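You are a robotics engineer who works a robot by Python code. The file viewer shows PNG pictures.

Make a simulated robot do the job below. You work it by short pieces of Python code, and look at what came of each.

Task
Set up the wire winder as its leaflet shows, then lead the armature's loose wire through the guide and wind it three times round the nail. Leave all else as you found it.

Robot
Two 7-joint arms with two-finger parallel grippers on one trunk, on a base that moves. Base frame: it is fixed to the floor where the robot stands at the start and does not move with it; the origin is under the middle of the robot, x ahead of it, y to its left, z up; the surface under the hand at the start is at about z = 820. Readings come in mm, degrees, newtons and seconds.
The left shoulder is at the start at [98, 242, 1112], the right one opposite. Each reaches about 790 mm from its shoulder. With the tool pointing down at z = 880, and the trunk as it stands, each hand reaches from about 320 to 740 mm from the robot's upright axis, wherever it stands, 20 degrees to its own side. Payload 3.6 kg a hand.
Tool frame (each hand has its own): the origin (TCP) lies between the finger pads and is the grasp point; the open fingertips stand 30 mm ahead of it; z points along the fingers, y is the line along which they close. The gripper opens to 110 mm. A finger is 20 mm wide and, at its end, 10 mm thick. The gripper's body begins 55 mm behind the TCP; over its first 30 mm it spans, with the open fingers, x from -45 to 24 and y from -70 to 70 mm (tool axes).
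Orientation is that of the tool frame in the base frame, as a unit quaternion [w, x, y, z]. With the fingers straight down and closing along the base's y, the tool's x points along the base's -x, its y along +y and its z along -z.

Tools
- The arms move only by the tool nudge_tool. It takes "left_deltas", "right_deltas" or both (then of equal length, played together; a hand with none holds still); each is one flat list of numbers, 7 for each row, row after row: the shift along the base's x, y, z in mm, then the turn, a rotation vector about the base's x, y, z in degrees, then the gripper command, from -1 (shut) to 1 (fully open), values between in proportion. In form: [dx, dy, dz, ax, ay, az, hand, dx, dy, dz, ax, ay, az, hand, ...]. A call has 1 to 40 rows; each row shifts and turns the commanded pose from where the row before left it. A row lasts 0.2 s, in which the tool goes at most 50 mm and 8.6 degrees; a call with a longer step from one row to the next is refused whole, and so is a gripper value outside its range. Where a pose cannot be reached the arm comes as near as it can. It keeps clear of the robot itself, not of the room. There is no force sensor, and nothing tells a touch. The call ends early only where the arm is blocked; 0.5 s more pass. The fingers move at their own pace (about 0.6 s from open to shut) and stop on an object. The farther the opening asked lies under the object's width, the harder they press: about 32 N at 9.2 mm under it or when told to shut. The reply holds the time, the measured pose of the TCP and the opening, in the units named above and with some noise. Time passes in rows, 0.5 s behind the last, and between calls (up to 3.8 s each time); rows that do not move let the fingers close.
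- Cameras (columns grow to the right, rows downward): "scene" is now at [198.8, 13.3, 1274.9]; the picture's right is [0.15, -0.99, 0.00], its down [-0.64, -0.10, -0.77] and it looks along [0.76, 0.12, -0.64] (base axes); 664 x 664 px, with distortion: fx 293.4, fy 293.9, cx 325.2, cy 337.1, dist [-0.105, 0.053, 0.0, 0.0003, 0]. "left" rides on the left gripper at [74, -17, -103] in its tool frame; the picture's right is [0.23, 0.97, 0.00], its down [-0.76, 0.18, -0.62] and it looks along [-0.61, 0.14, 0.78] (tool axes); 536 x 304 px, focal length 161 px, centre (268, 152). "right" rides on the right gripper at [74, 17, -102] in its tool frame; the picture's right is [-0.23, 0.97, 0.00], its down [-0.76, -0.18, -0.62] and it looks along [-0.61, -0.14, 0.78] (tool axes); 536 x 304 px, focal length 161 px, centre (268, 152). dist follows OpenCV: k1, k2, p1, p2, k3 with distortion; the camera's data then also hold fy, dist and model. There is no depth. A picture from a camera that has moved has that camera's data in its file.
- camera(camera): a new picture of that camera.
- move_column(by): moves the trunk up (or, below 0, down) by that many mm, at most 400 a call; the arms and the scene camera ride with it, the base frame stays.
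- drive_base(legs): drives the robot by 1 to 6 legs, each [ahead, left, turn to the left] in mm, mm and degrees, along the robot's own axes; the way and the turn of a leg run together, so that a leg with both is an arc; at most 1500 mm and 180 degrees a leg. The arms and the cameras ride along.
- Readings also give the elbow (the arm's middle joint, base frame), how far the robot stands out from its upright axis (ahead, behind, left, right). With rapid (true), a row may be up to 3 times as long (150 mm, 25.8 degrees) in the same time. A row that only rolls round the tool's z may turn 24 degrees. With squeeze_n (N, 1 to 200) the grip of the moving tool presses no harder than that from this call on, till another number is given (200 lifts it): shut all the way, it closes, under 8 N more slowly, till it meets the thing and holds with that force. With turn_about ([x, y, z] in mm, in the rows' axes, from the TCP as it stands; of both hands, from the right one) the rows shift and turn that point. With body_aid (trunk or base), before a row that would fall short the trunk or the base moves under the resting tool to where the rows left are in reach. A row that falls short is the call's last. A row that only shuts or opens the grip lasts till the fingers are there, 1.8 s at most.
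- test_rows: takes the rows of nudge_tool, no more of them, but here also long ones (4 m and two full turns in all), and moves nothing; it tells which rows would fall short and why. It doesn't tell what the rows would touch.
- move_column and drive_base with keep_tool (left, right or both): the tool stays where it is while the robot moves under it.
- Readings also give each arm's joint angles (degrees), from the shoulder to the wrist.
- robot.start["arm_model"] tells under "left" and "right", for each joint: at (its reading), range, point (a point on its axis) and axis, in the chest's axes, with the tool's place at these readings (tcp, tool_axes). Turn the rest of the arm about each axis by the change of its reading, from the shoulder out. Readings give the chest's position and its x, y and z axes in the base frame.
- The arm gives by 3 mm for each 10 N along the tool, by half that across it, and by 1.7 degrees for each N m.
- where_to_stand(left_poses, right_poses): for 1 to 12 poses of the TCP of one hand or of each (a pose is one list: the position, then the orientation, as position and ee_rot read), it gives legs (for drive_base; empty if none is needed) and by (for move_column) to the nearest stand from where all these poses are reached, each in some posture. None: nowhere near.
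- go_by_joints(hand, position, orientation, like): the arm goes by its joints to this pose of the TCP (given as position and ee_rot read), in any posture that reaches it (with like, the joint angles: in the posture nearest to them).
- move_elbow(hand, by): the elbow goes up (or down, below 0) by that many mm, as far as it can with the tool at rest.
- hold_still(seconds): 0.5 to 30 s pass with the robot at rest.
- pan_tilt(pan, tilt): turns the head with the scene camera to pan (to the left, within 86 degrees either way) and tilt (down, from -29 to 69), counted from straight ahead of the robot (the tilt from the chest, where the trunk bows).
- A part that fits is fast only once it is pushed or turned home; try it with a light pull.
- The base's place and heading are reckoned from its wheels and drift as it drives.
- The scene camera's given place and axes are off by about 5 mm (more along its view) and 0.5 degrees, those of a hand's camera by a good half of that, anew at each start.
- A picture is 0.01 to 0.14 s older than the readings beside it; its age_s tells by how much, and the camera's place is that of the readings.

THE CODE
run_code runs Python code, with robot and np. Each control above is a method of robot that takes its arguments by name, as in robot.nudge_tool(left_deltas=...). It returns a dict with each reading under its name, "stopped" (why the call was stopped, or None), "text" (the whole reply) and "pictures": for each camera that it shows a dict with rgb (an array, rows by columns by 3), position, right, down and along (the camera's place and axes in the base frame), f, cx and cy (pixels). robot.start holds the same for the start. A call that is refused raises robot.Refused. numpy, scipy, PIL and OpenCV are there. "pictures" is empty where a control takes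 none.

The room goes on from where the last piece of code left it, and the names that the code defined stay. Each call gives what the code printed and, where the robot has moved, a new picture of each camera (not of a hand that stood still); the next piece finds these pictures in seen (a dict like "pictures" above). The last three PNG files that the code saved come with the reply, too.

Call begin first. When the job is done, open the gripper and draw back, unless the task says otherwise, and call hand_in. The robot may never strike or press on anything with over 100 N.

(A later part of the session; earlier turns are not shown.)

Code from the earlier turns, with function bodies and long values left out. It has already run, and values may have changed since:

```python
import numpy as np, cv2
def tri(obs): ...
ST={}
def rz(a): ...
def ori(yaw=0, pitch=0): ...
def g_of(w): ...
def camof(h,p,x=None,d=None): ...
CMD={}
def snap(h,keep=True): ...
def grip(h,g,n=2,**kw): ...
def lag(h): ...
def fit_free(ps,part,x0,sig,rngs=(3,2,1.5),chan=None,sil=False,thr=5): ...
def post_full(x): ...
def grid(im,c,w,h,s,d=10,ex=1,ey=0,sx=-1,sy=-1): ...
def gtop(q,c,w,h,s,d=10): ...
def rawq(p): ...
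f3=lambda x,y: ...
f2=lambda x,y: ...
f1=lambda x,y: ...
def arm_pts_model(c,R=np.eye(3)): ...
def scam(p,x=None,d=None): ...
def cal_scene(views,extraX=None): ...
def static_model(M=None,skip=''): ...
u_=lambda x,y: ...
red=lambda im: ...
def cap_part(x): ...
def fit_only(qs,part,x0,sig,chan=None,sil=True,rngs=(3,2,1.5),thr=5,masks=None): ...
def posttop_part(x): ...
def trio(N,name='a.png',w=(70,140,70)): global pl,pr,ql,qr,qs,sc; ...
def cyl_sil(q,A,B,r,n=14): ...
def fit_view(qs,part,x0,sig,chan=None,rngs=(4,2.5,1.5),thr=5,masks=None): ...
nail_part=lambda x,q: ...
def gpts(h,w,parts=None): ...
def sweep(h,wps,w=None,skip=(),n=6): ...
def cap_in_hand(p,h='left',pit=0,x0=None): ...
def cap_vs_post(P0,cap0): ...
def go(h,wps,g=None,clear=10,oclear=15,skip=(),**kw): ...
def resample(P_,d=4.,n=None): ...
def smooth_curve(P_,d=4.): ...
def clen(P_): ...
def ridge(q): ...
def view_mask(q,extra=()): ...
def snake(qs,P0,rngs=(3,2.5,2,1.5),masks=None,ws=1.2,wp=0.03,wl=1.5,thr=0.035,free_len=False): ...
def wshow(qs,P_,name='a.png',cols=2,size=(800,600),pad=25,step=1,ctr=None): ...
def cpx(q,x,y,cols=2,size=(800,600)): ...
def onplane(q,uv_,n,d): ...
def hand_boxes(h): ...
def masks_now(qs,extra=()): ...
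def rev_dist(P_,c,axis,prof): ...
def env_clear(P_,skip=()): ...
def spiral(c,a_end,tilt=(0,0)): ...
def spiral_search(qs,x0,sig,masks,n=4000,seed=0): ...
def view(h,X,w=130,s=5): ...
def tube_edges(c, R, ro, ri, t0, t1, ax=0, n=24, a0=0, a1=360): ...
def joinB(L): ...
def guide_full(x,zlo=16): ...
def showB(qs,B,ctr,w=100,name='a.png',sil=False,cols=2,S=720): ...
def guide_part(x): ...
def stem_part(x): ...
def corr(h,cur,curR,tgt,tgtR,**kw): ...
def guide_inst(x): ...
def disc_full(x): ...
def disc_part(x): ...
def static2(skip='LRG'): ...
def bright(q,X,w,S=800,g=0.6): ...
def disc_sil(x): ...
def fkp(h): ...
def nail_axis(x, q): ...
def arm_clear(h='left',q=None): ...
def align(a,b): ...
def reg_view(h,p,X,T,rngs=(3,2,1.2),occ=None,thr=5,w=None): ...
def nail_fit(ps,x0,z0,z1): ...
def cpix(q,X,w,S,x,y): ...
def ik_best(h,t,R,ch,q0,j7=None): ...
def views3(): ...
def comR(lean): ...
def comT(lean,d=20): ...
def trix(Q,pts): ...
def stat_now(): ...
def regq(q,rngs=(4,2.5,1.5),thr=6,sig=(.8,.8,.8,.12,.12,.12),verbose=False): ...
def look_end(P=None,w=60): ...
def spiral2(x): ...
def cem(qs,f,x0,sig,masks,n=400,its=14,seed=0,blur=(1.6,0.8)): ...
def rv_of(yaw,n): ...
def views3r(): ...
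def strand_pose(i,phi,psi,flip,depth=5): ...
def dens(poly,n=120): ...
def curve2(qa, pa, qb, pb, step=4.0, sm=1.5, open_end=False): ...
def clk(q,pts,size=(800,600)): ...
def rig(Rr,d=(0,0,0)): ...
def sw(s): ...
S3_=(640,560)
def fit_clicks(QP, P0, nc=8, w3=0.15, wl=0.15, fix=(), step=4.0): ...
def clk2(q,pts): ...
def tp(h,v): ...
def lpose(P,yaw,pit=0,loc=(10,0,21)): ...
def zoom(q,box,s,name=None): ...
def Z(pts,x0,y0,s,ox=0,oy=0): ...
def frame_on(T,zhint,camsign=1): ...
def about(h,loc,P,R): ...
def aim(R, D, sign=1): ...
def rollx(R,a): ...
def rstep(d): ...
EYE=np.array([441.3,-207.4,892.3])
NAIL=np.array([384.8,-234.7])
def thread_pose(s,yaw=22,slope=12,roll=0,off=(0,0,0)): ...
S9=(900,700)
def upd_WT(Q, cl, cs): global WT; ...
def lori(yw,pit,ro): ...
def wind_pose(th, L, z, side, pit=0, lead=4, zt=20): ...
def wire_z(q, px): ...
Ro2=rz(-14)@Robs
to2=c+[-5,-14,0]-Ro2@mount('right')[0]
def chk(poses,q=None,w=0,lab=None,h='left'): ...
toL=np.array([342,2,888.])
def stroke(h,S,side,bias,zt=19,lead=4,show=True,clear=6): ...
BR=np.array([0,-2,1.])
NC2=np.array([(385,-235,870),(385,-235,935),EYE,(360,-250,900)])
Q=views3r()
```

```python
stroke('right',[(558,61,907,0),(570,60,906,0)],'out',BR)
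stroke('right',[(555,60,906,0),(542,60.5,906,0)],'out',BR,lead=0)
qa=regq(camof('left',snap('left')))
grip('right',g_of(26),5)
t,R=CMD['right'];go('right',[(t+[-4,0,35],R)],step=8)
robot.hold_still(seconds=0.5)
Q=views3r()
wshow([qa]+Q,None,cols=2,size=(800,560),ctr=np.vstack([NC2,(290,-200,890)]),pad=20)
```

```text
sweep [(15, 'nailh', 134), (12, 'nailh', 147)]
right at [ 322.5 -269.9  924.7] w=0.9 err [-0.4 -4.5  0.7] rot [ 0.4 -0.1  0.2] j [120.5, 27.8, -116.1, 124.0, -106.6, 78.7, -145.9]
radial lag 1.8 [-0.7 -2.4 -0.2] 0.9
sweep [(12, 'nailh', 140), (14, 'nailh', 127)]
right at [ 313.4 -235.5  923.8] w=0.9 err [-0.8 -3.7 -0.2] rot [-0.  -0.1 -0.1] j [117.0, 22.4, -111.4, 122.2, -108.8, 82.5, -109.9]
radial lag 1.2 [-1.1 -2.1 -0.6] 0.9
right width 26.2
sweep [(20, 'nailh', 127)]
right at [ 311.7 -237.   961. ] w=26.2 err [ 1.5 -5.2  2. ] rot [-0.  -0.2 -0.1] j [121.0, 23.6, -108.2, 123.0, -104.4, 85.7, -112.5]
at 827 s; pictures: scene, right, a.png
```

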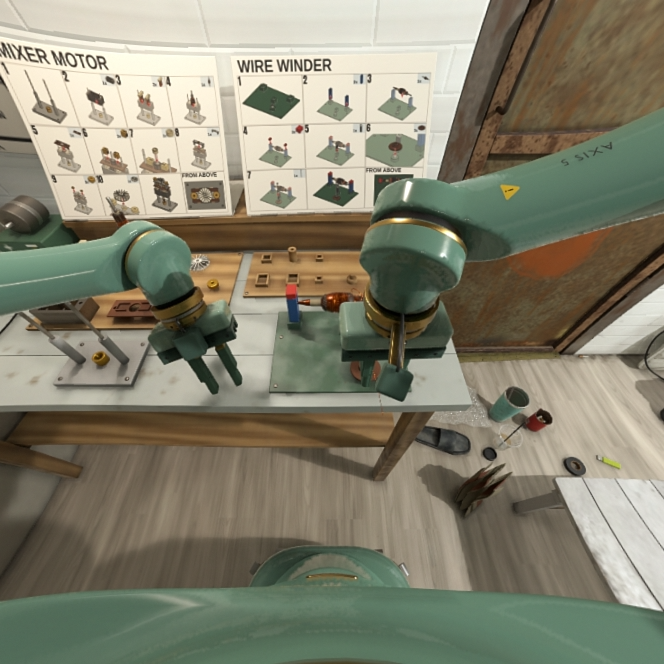

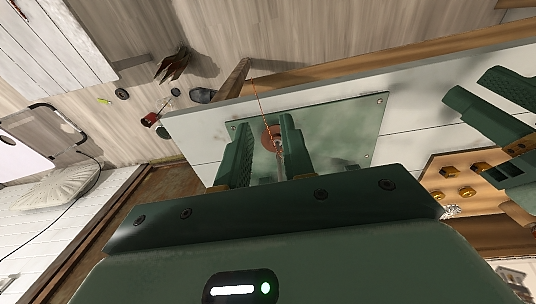

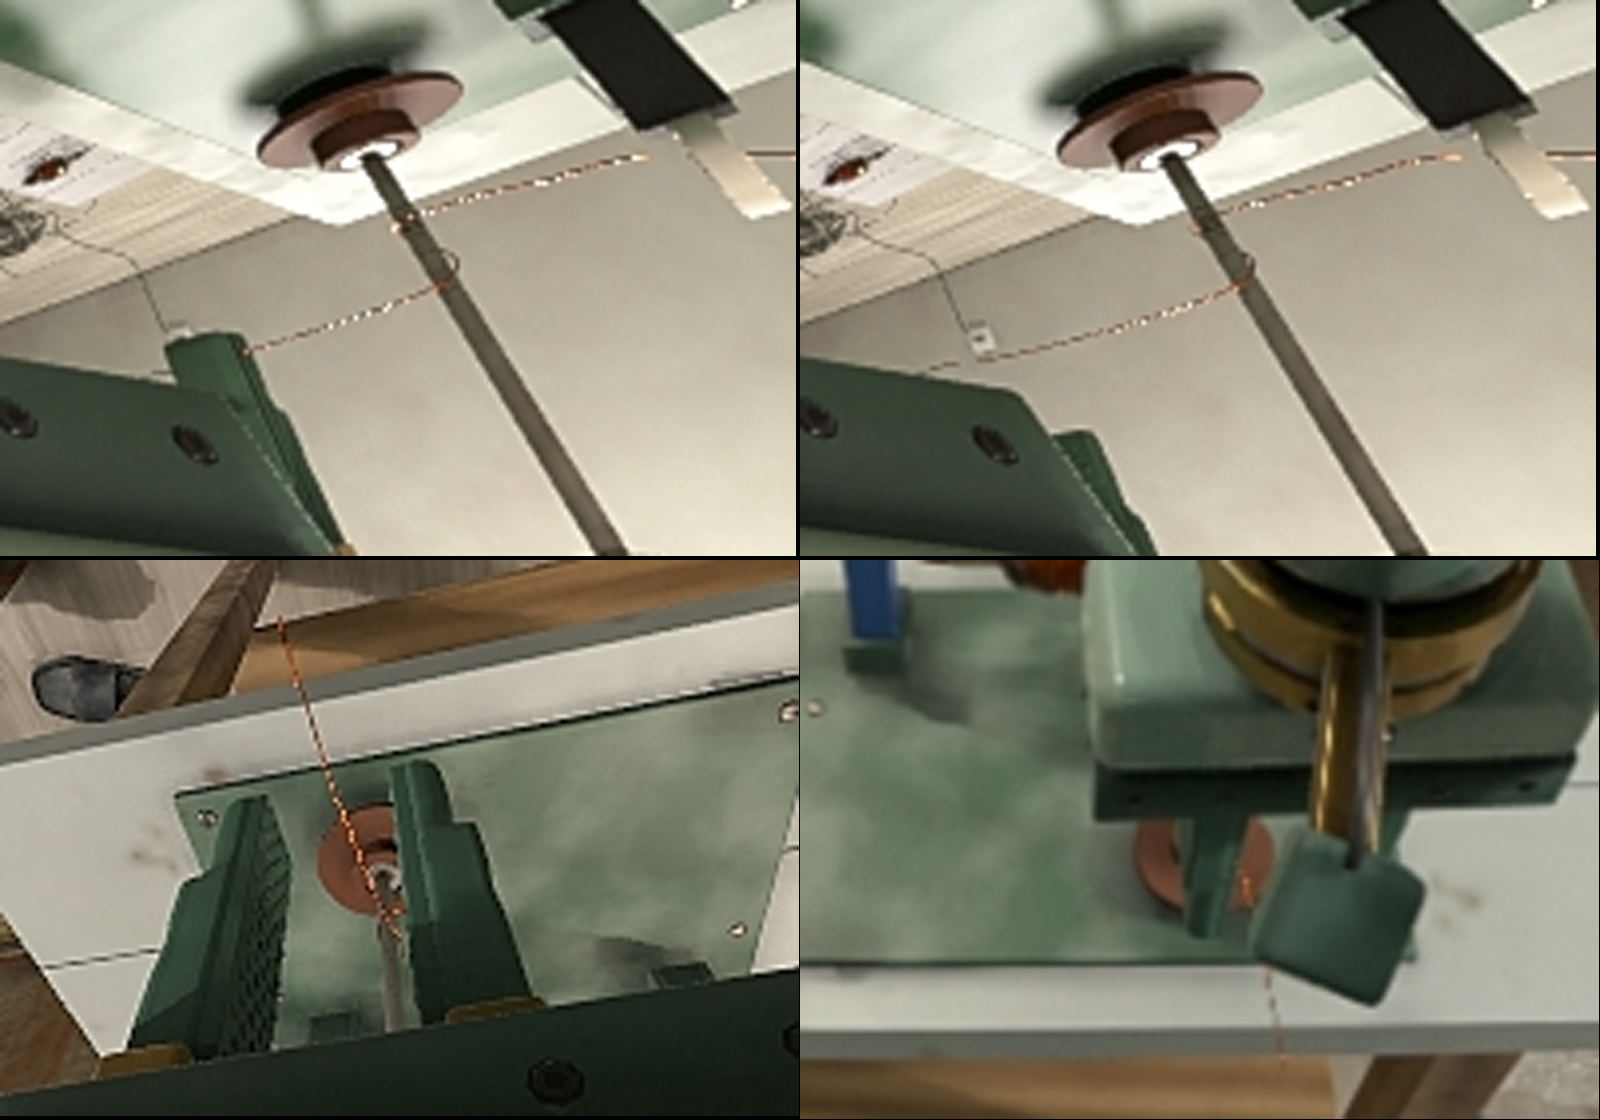

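```python
S8=(800,560)
QP=[(Q[0],clk(Q[0],[(1240,290),(1150,318),(1060,345),(990,360),(925,372)],S8)),(Q[1],clk(Q[1],[(395,930),(365,860),(335,795),(305,710),(280,622)],S8)),(Q[2],clk(Q[2],[(1245,880),(1268,980),(1283,1062)],S8))]
TIP,e=tri([(Q[1],*cpx(Q[1],280,621,size=S8)),(Q[2],*cpx(Q[2],1283,1064,size=S8))]);print(TIP.round(1),e)
W1=fit_clicks(QP,resample(np.array([TIP,(385,-230,888)]),4),nc=5,fix=[(0,TIP,1.)],w3=0.1);print(W1[::3].round(1))
t,R=CMD['right']
go('right',[(t+[-10,-10,40],None),((310,-360,1000),ori(-70,0)),((335,-440,980),ori(-140,10)),(to2+[0,0,30],Ro2),(to2,Ro2)],step=30)
def tail_at(W,L):
    d=np.linalg.norm(W[:,:2]-NAIL,axis=1);i=int(np.argmin(abs(d-L)));T=W[max(i-3,0)]-W[min(i+3,len(W)-1)];return W[i],np.degrees(np.arctan2(T[1],T[0]))%360,np.degrees(np.arcsin(T[2]/np.linalg.norm(T)))
G,th0,sl=tail_at(W1,88);print(G,th0,sl)
Rg=ori(th0-180,3);tg=G-Rg@np.array([0,0,19.]);BL=np.array([3,0,2.])
go('left',[(toL+[-10,-10,110],ori(150,0)),((310,-90,1000),ori(80,0)),(tg-BL+[0,0,70],Rg),(tg-BL-Rg[:,2]*35,Rg)],step=30);print(arm_clear())
Q=views3r();print('wire in tool',((W1[:14:2]-Q[0]['t'])@Q[0]['R']).round(1))
wshow(Q,W1,cols=3,size=S3_)
```

```text
[ 274.4 -243.4  900.2] [array([-0.3, -0. ]), array([-0.2, -0.1])]
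rms 0.13 len 110.0
[[ 274.4 -243.4  900. ]
 [ 286.2 -243.   900.1]
 [ 297.9 -242.2  900.7]
 [ 309.6 -241.   901.5]
 [ 321.3 -239.5  902.1]
 [ 333.  -237.6  902.5]
 [ 344.6 -235.4  902.5]
 [ 356.2 -233.3  902.2]
 [ 367.8 -231.3  901.7]
 [ 379.5 -229.7  901.2]]
sweep [(52, 'nailh', 140), (56, 'nailh', 175), (113, 'nailh', 246), (71, 'table', 332), (42, 'table', 388)]
right at [ 363.5 -466.2  893.2] w=26.2 err [ 0.6 -3.1  1.2] rot [0.1 0.2 0.1] j [101.6, 63.6, -106.7, 98.3, -86.7, 94.3, 19.4]
[ 297.93 -242.21  900.71] 184.88125388169274 -3.227955039417982
sweep [(42, 'table', 369), (127, 'nailh', 274), (54, 'nailh', 164), (55, 'nailh', 151)]
left at [ 294.5 -242.8  955.9] w=29.9 err [ 2.4 -0.3  3.3] rot [ 0.5  0.2 -0.1] j [117.2, -1.7, -102.4, 105.2, -106.2, 89.5, -97.3]
(259, array([ 324.,   31., 1222.]))
wire in tool [[ 23.9   1.9  56.5]
 [ 16.    1.4  56.9]
 [  8.2   1.2  57. ]
 [  0.3   1.2  57. ]
 [ -7.6   1.3  57. ]
 [-15.4   1.6  56.9]
 [-23.3   2.   56.8]]
at 840 s; pictures: scene, right, left, a.png
```

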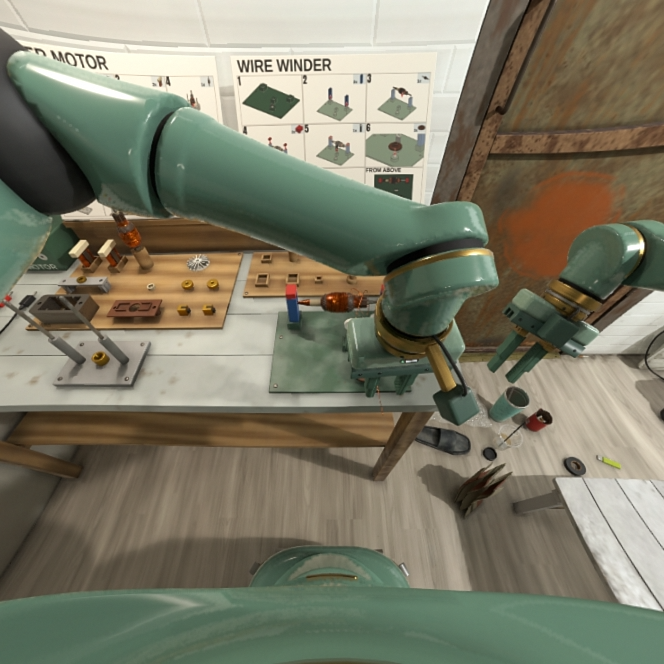

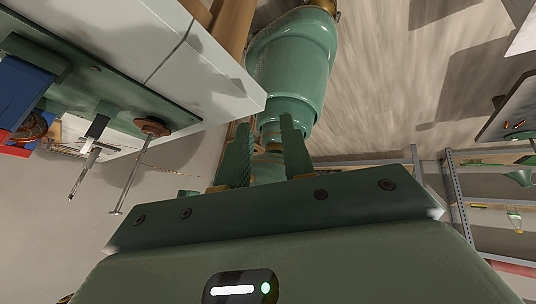

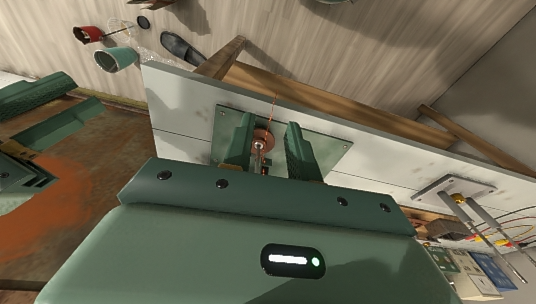

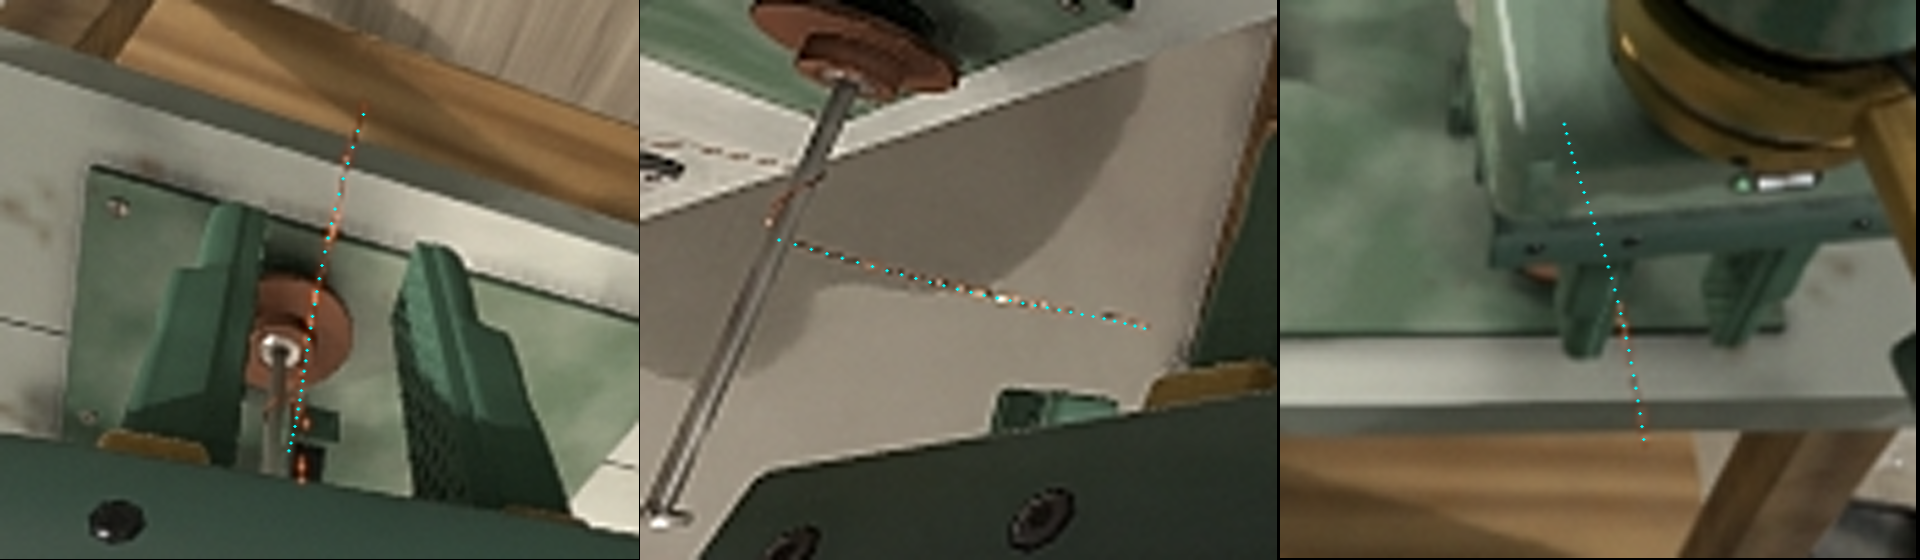

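```python
go('left',[(tg-BL+[0,1,-1],Rg)],step=10)
grip('left',-1,6,squeeze_n=8)
q=regq(camof('left',snap('left')));Pin=q['t']+q['R']@np.array([-10,0,19.]);print(Pin.round(1),np.linalg.norm(Pin[:2]-NAIL).round(1));BL=q['t']-CMD['left'][0];print(BL.round(1))
L0=np.linalg.norm(Pin[:2]-NAIL)
Lf=lambda th:L0-0.085*max(0,th-205)
BL=np.array([3,0,2.5])
stroke('left',[(th,Lf(th),z,p) for th,z,p in [(200,902,-3),(215,903,-3),(230,903,-2),(245,904,-1),(260,905,0),(275,907,1),(290,910,2),(305,914,4)]],'out',BL)
Q=views3r()
wshow(Q[1:],None,cols=2,size=S9,ctr=NC2,pad=20)
```

```text
sweep [(39, 'nailh', 144)]
left at [ 297.3 -239.7  918.8] w=29.9 err [3.3 1.6 2.1] rot [ 0.5  0.2 -0.1] j [113.3, -2.2, -106.1, 105.2, -109.6, 86.0, -94.7]
left width 0.0
[ 307.8 -241.1  901.3] 77.2
[ 2.9 -0.9  3. ]
sweep [(36, 'nailh', 129), (34, 'nailh', 103), (32, 'nailh', 79), (29, 'nailh', 53), (27, 'nailh', 34), (24, 'nailh', 34), (20, 'nailh', 42), (17, 'nailh', 77)]
left at [ 429.4 -299.3  933.2] w=0.0 err [5.5 0.3 2. ] rot [-0.2  0.1 -0.5] j [103.8, -10.7, -98.0, 65.5, -114.1, 95.4, -3.9]
radial lag 1.2 [2.5 0.2 0.2] 0.0
at 851 s; pictures: scene, left, a.png
```

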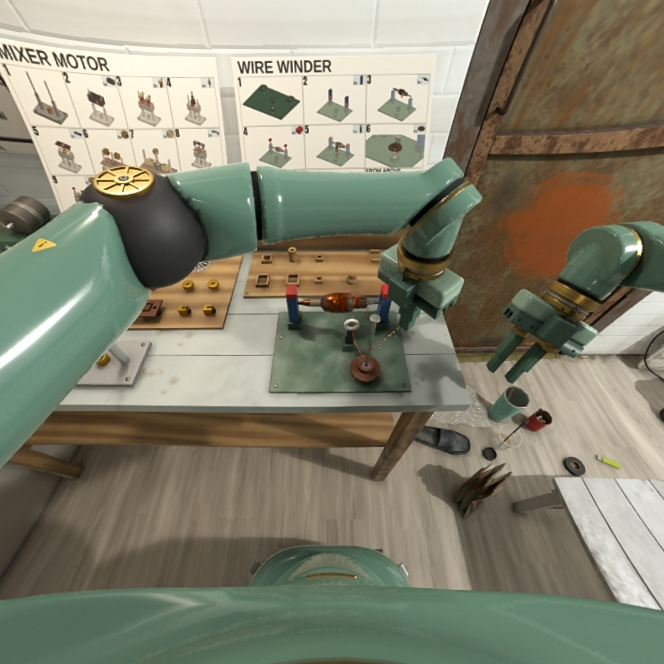

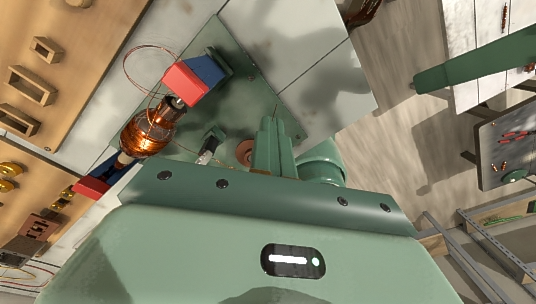

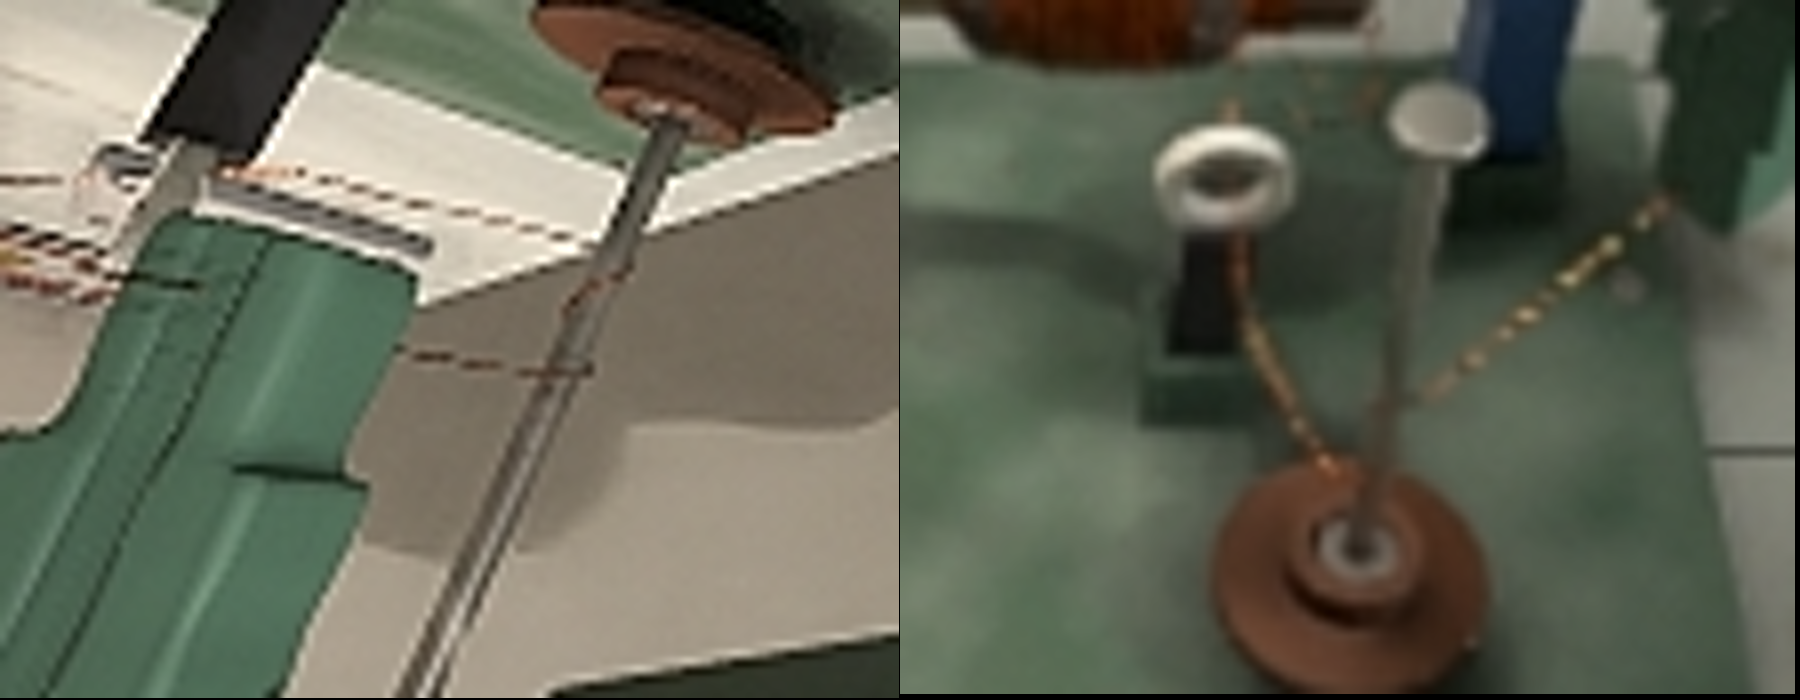

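```python
BL=np.array([4,0,2.])
stroke('left',[(th,Lf(th),z,p) for th,z,p in [(320,918,5),(335,921,6),(350,923,6),(365,924,6),(380,924,6)]],'out',BL)
qa=regq(camof('right',snap('right')))
stroke('left',[(th,Lf(th),z,p) for th,z,p in [(395,924,6),(410,924,6),(425,923,5),(440,921,3),(455,919,0)]],'out',BL)
Q=views3r()
wshow([qa]+Q[1:],None,cols=3,size=S3_,ctr=NC2,pad=15)
```

```text
sweep [(16, 'nailh', 82), (17, 'nailh', 96), (18, 'nailh', 118), (6, 'ring', 131), (6, 'ring', 144)]
left at [ 452.6 -212.8  944.1] w=0.0 err [4.8 0.6 2.2] rot [-0.3 -0.1 -0.3] j [103.9, 2.4, -94.6, 78.6, -125.4, 105.2, 67.3]
radial lag 0.8 [0.5 1.  0.5] 0.0
sweep [(6, 'ring', 160), (6, 'ring', 178), (10, 'ring', 194), (19, 'nailh', 204), (20, 'nailh', 215)]
left at [ 383.5 -167.6  939.9] w=0.0 err [5.8 1.1 3.9] rot [ 0.1 -0.5 -0.3] j [92.9, 13.8, -82.4, 100.2, -138.0, 119.8, 143.8]
radial lag 1.0 [0.4 1.  2.8] 0.0
at 859 s; pictures: scene, left, a.png
```

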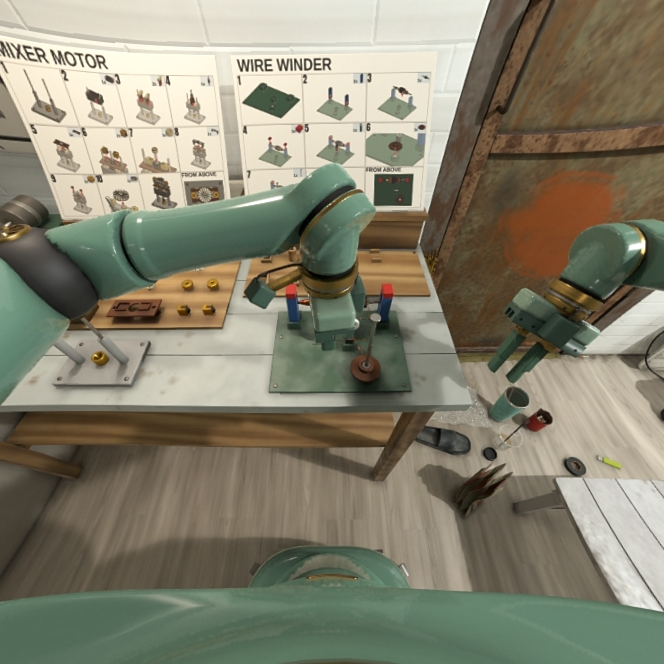

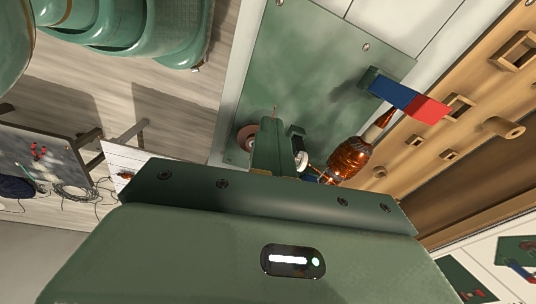

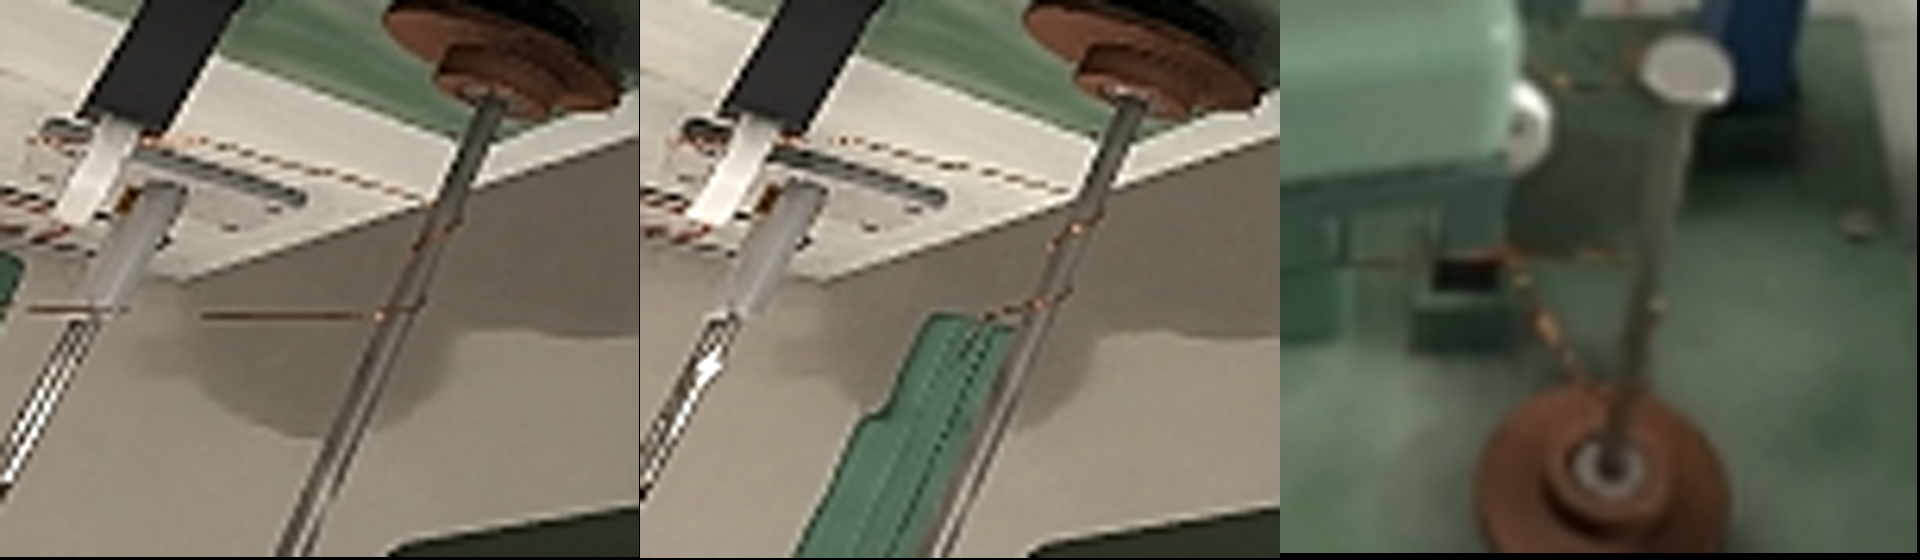

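```python
BL=np.array([5,1,3.])
stroke('left',[(th,Lf(th),z,p) for th,z,p in [(465,918,0),(474,917,0)]],'out',BL)
stroke('left',[(th,Lf(474)+.5,z,p) for th,z,p in [(460,917,0),(448,917,0)]],'out',BL,lead=0)
grip('left',g_of(26),5)
t,R=CMD['left'];go('left',[(t+[0,5,35],R)],step=8)
qa=regq(camof('left',snap('left')))
t,R=CMD['left'];t=t+[0,12,15];go('left',[(t,rz(-60)@R),(t,rz(-120)@R),(t+[0,-8,-12],rz(-180)@R)],astep=8)
Q=views3r()
wshow([qa]+Q,None,cols=2,size=S8,ctr=np.vstack([NC2,(390,-140,915)]),pad=15)
```

```text
sweep [(18, 'nailh', 212), (17, 'nailh', 207)]
left at [ 361.7 -175.4  934.2] w=0.0 err [5.6 0.4 1.2] rot [ 0.3 -0.2 -0.1] j [89.6, 12.4, -80.2, 103.7, -142.9, 124.3, 164.3]
radial lag -0.3 [-1.2 -0.8 -0.4] 0.0
sweep [(17, 'nailh', 208), (17, 'nailh', 216)]
left at [ 390.7 -170.7  935.7] w=0.0 err [5.2 0.3 2.7] rot [-0.3 -0.3 -0.4] j [93.9, 13.4, -84.2, 98.1, -135.4, 116.4, 133.1]
radial lag -0.9 [-1.  -0.9  0.3] 0.0
left width 26.0
sweep [(23, 'nailh', 217)]
left at [ 392.  -164.9  968.7] w=26.0 err [6.5 1.1 0.7] rot [-0.3 -0.3 -0.4] j [97.9, 14.1, -82.6, 98.8, -132.8, 119.5, 131.6]
sweep [(41, 'nailh', 220), (42, 'nailh', 221), (42, 'nailh', 188)]
left at [ 391.1 -161.7  973.8] w=26.0 err [5.6 0.3 2.8] rot [ 0.3  0.3 -0.4] j [114.1, 14.0, -100.6, 98.5, -107.7, 97.5, -39.4]
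at 870 s; pictures: scene, left, a.png
```

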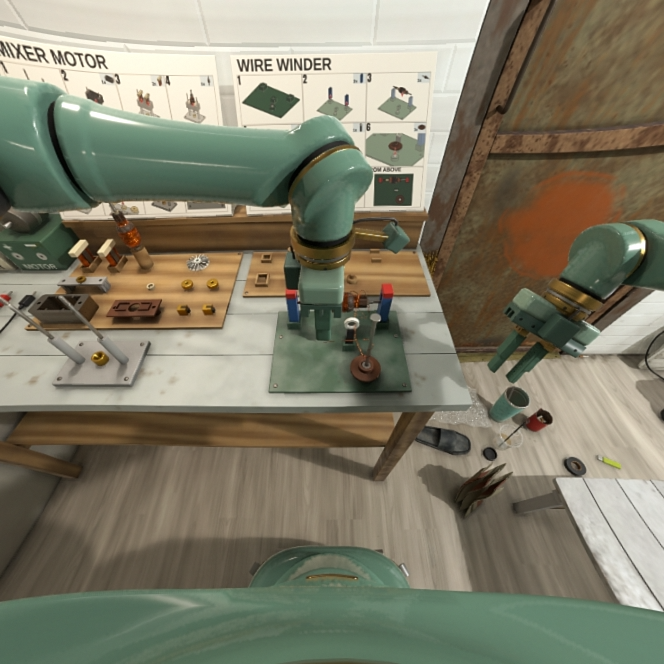

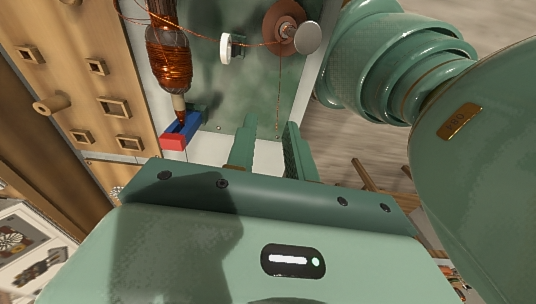

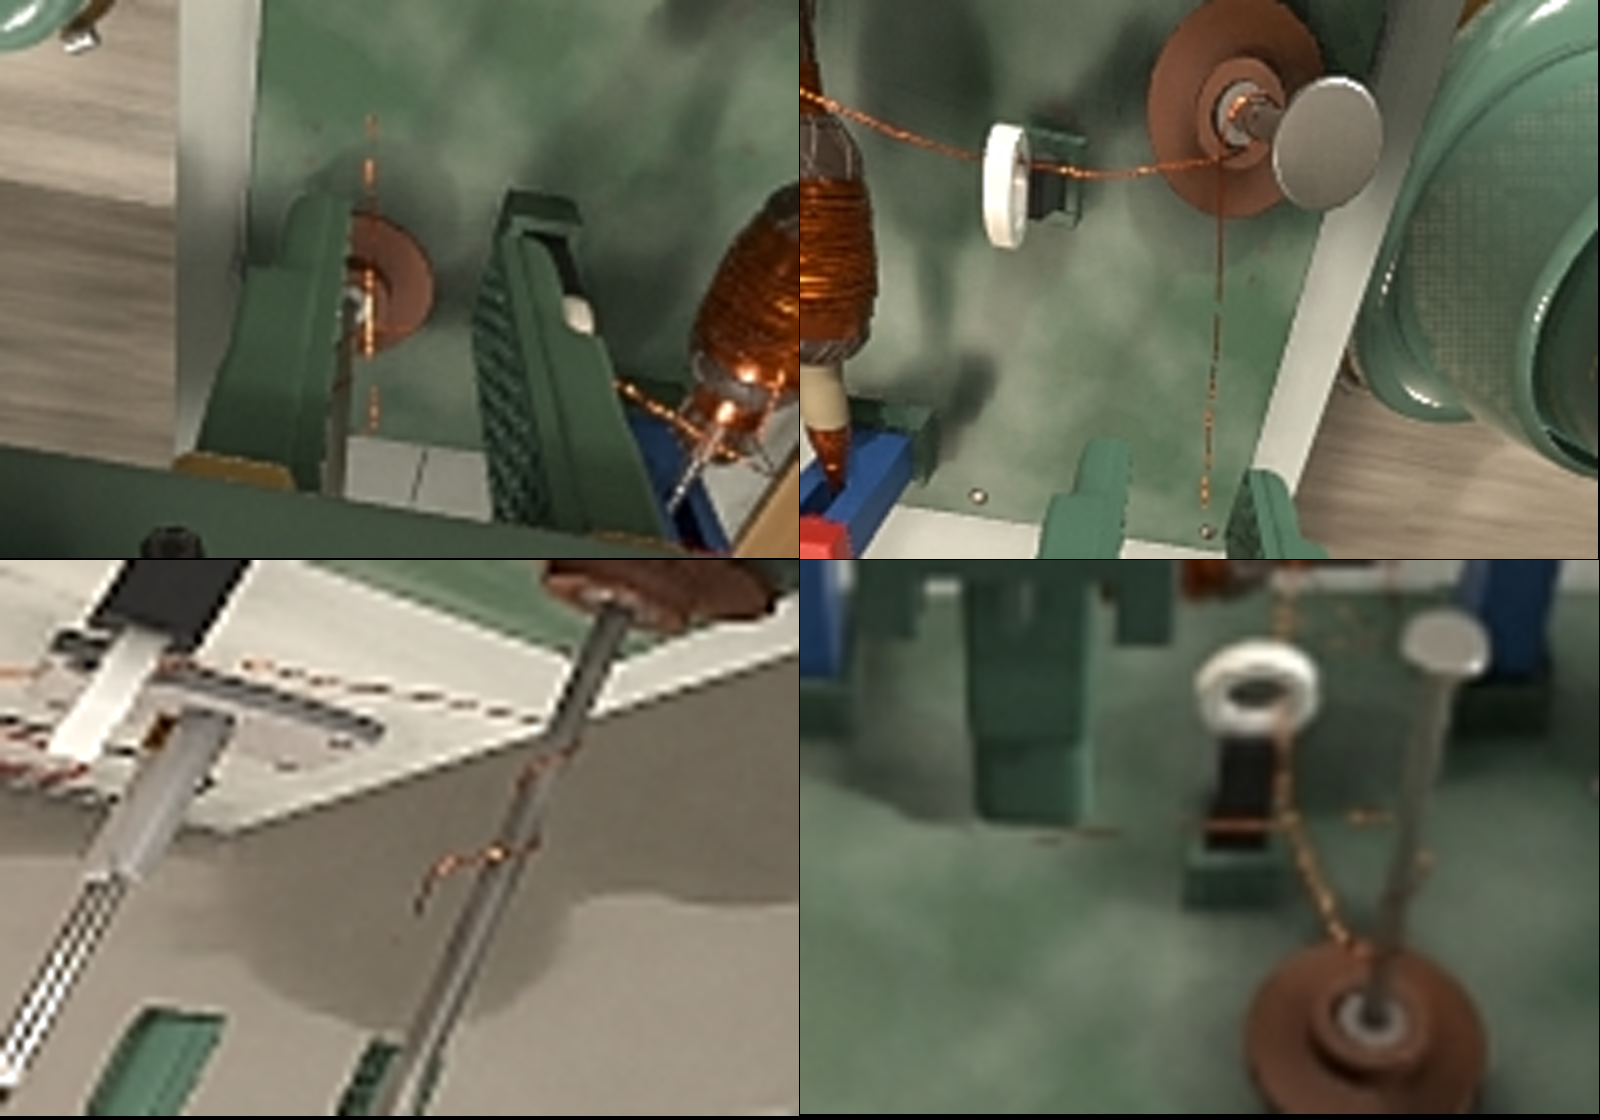

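```python
TIP,e=tri([(qa,*cpx(qa,371,117,size=S8)),(Q[0],*cpx(Q[0],1203,508,size=S8)),(Q[2],*cpx(Q[2],1035,842,size=S8)),(Q[1],*cpx(Q[1],419,912,size=S8))]);print(TIP.round(1),e)
QP=[(qa,clk(qa,[(371,120),(370,200),(369,310),(374,425)],S8)),(Q[0],clk(Q[0],[(1204,505),(1211,410),(1219,290),(1222,180),(1228,115)],S8)),(Q[1],clk(Q[1],[(419,912),(432,870),(460,860),(495,855)],S8)),(Q[2],clk(Q[2],[(1040,841),(1110,833),(1240,826),(1370,817)],S8))]
W1=fit_clicks(QP,resample(np.array([TIP,(390,-235,914)]),4),nc=5,fix=[(0,TIP,1.)],w3=0.1);print(W1[::3].round(1))
G,th0,sl=tail_at(W1,68);print(G,th0,sl)
wshow([qa]+Q,W1,cols=2,size=S8,ctr=np.vstack([NC2,(390,-140,915)]),pad=15)
```

```text
[ 379.9 -151.8  919.2] [array([-0.2,  4. ]), array([ 1.2, -6.8]), array([-6.4,  1.1]), array([-1.6,  1.7])]
rms 0.62 len 110.0
[[ 379.7 -148.5  919.7]
 [ 381.5 -160.1  919.8]
 [ 383.2 -171.8  919.3]
 [ 384.9 -183.4  918.3]
 [ 386.9 -195.   917. ]
 [ 389.1 -206.5  915.5]
 [ 391.5 -217.9  913.9]
 [ 393.3 -229.5  912.4]
 [ 393.8 -241.2  910.9]
 [ 392.2 -252.8  909.7]]
[ 382.63 -167.92  919.49] 98.3003224373684 2.810364531783425
at 870 s; pictures: a.png
```

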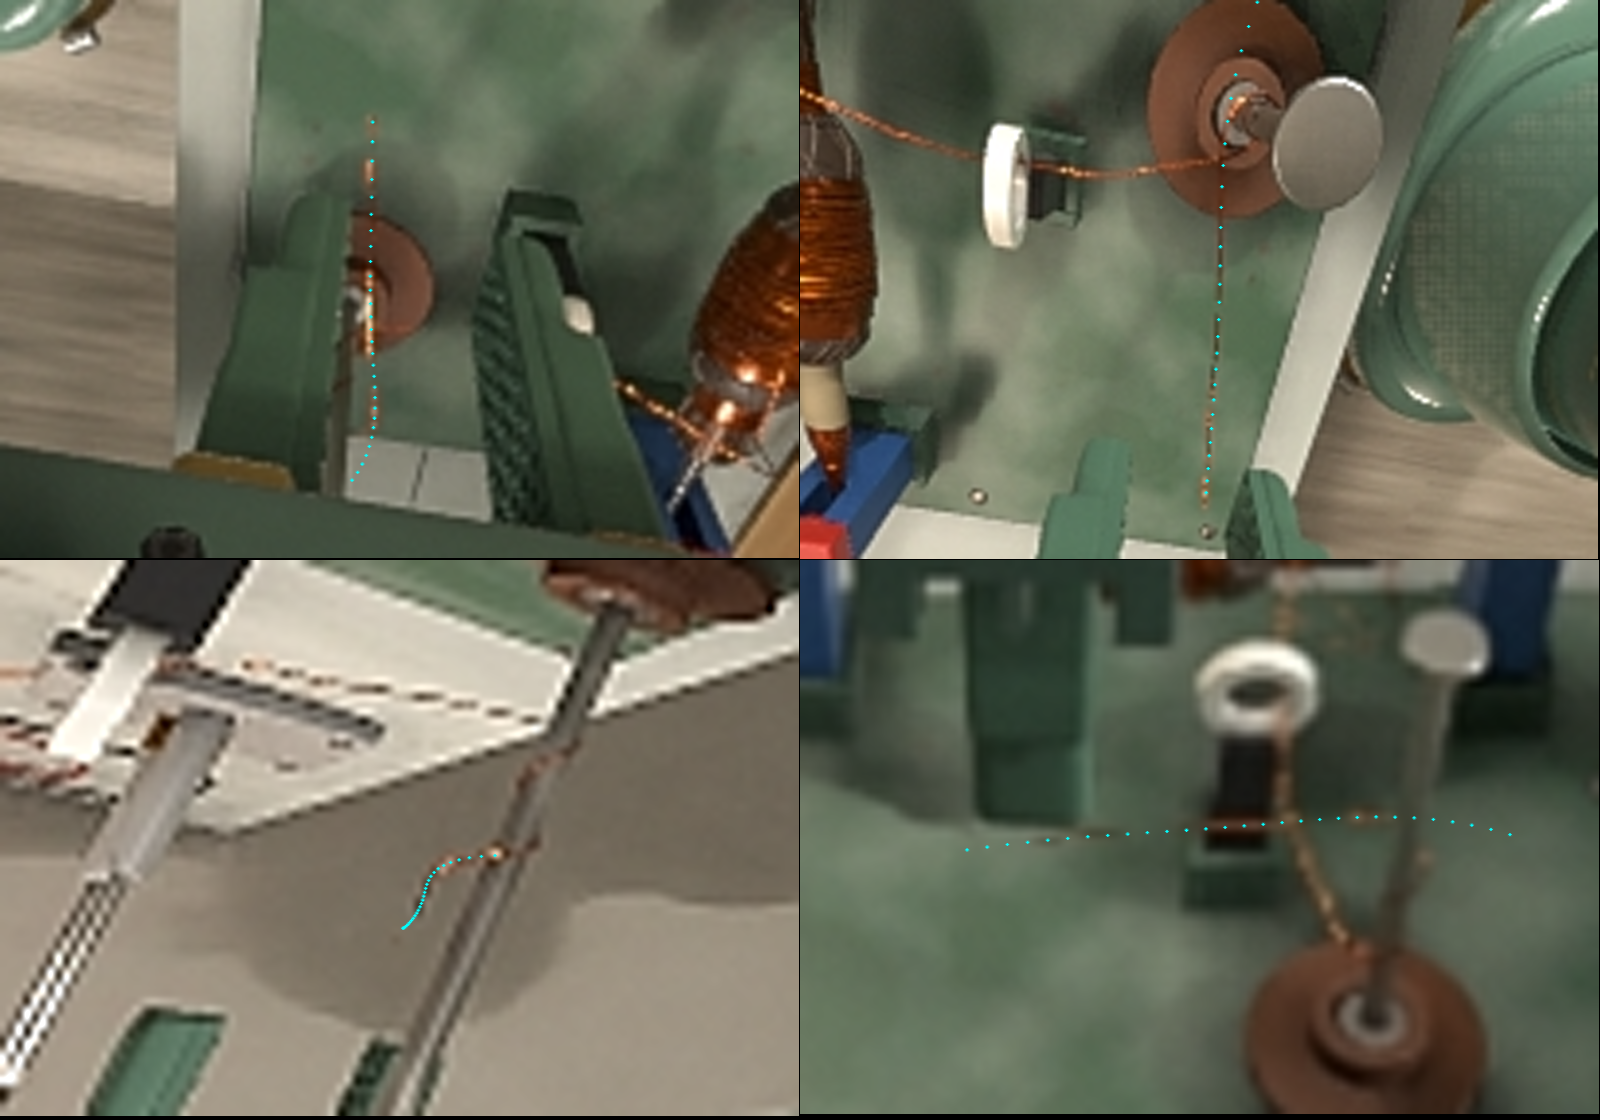

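```python
Rg=ori(th0,0);tg=G-Rg@np.array([0,0,18.]);BL=np.array([4.5,0.5,2.5])
go('left',[(tg-BL+[0,0,30],Rg),(tg-BL,Rg)],step=10)
q=regq(camof('left',snap('left')));print('wire in tool',((W1[:14:2]-q['t'])@q['R']).round(1),(q['t']-CMD['left'][0]).round(1))
grip('left',-1,6,squeeze_n=8)
q2=regq(camof('left',snap('left')))
Pin=q2['t']+q2['R']@np.array([10,0,18.]);L0=np.linalg.norm(Pin[:2]-NAIL);print(Pin.round(1),L0)
Lf=lambda th:L0-0.085*max(0,th-128)
BL=np.array([3.5,0,2.5])
stroke('left',[(th,Lf(th),z,0) for th,z in [(110,919),(125,918),(140,917),(155,916),(170,916),(185,916),(200,916)]],'in',BL,zt=18)
Q=views3r()
wshow([q2,Q[0],Q[1]],None,cols=3,size=S3_,ctr=NC2,pad=15)
```

```text
sweep [(46, 'nailh', 182), (34, 'nailh', 170)]
left at [ 382.3 -166.6  938. ] w=26.0 err [4.2 1.8 3. ] rot [-0.2  0.7 -0.5] j [109.4, 13.6, -101.5, 99.9, -111.3, 94.7, -25.5]
wire in tool [[-18.8   1.1  19.4]
 [-10.9   1.   19.2]
 [ -3.1   0.9  19.4]
 [  4.8   0.9  19.8]
 [ 12.6   0.8  20.4]
 [ 20.5   0.6  21.2]
 [ 28.3   0.3  22.1]] [5.5 1.6 4.1]
left width 0.0
[ 384.5 -177.1  921. ] 57.631317840315994
sweep [(33, 'nailh', 170), (33, 'nailh', 179), (33, 'nailh', 190), (33, 'nailh', 172), (33, 'nailh', 156), (32, 'nailh', 143), (29, 'nailh', 130)]
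left at [ 326.7 -251.5  935.9] w=0.0 err [4.1 1.6 4.4] rot [ 0.  -0.1 -0.2] j [97.6, -0.6, -89.6, 96.5, -129.1, 110.5, 85.5]
radial lag -0.6 [0.6 0.2 2.1] 0.0
at 880 s; pictures: scene, left, a.png
```

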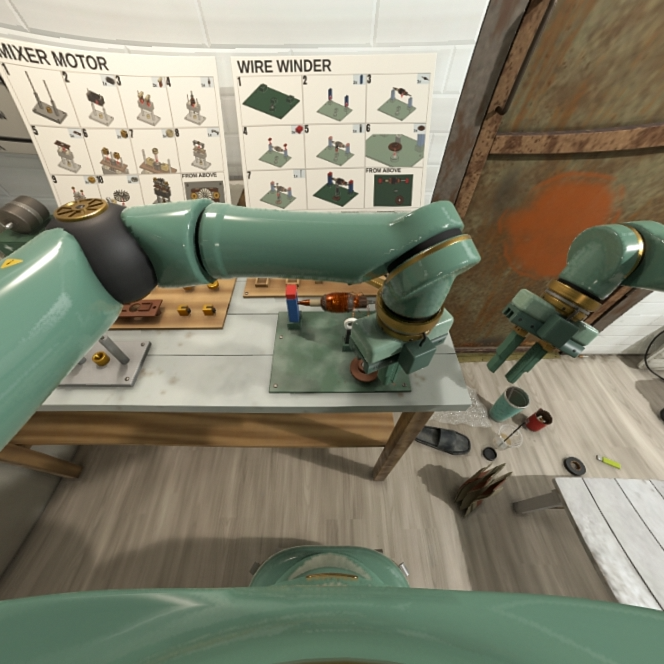

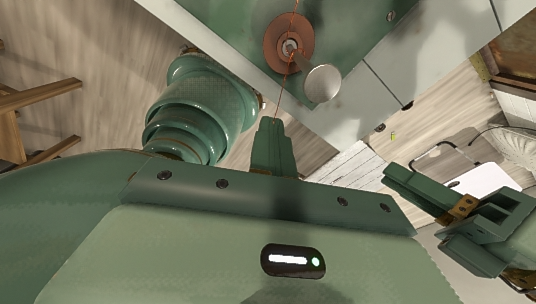

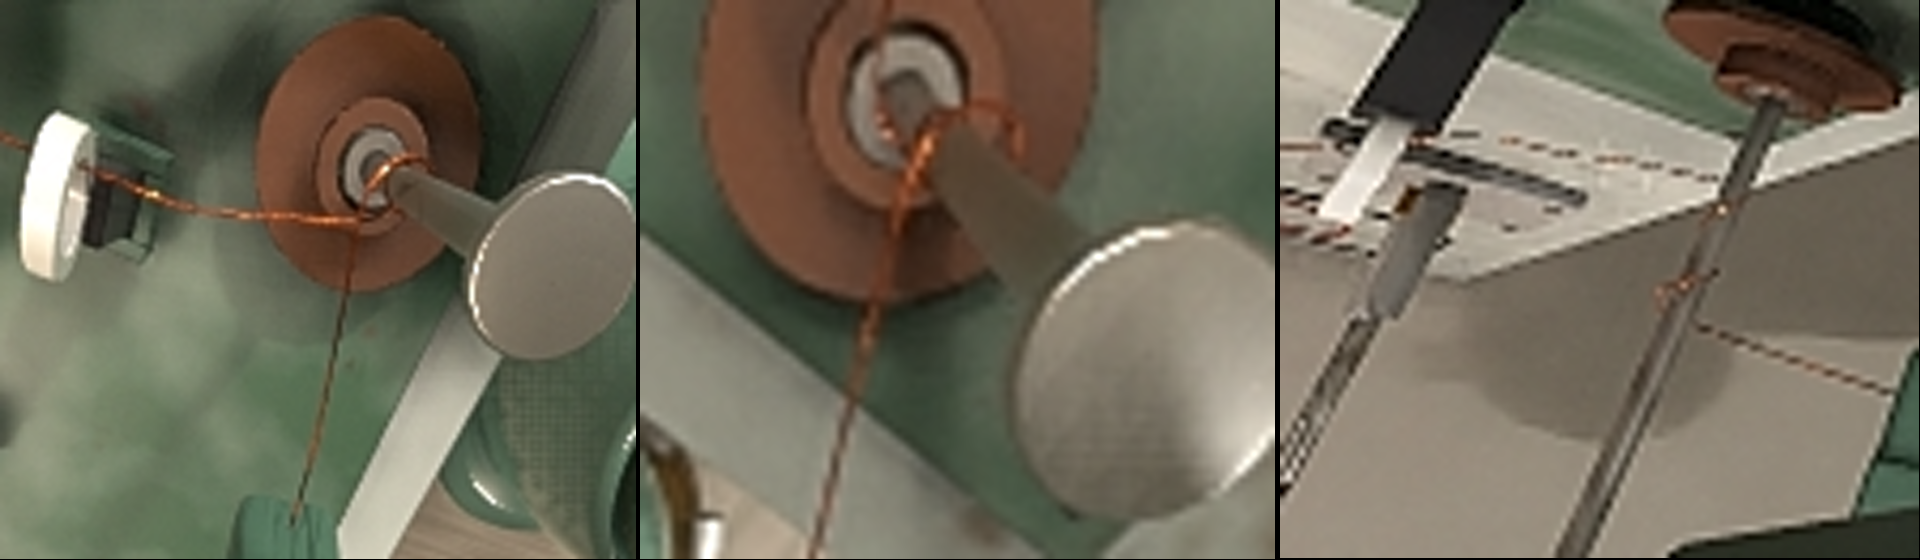

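```python
L1=Lf(200);Lf2=lambda th:L1-0.06*(th-200)
BL=np.array([4,1,3.5])
stroke('left',[(th,Lf2(th),z,0) for th,z in [(215,916),(230,916),(245,916),(260,917),(275,917),(288,918)]],'in',BL,zt=18)
qa=regq(camof('left',snap('left')))
stroke('left',[(th,Lf2(288),z,0) for th,z in [(276,918),(266,918)]],'in',BL,zt=18,lead=0)
grip('left',g_of(24),5)
t,R=CMD['left'];go('left',[(t+[0,0,30],R)],step=8)
Q=views3r()
wshow([qa]+Q,None,cols=2,size=S8,ctr=np.vstack([NC2[:3],(385,-310,918)]),pad=15)
```

```text
sweep [(28, 'nailh', 108), (27, 'nailh', 96), (26, 'nailh', 95), (26, 'nailh', 93), (24, 'nailh', 95), (22, 'nailh', 91)]
left at [ 400.2 -290.9  936.2] w=0.0 err [ 4.6 -0.9  3.7] rot [ 0.2 -0.2 -0.2] j [91.2, -10.0, -80.1, 71.3, -144.6, 121.1, 150.4]
radial lag 2.3 [ 0.9 -2.1  1. ] 0.0
sweep [(22, 'nailh', 92), (25, 'nailh', 95)]
left at [ 378.2 -291.   935.2] w=0.0 err [4.8 0.6 2.7] rot [-0.1 -0.3 -0.2] j [92.2, -8.8, -82.5, 77.2, -141.1, 119.1, 130.5]
radial lag 0.9 [ 0.7 -1.  -0. ] 0.0
left width 24.1
sweep [(28, 'nailh', 95)]
left at [ 378.7 -290.1  967.2] w=24.1 err [5.2 1.5 4.7] rot [-0.1 -0.3 -0.2] j [96.0, -8.9, -81.1, 77.2, -139.1, 121.7, 129.4]
at 888 s; pictures: scene, left, a.png
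```

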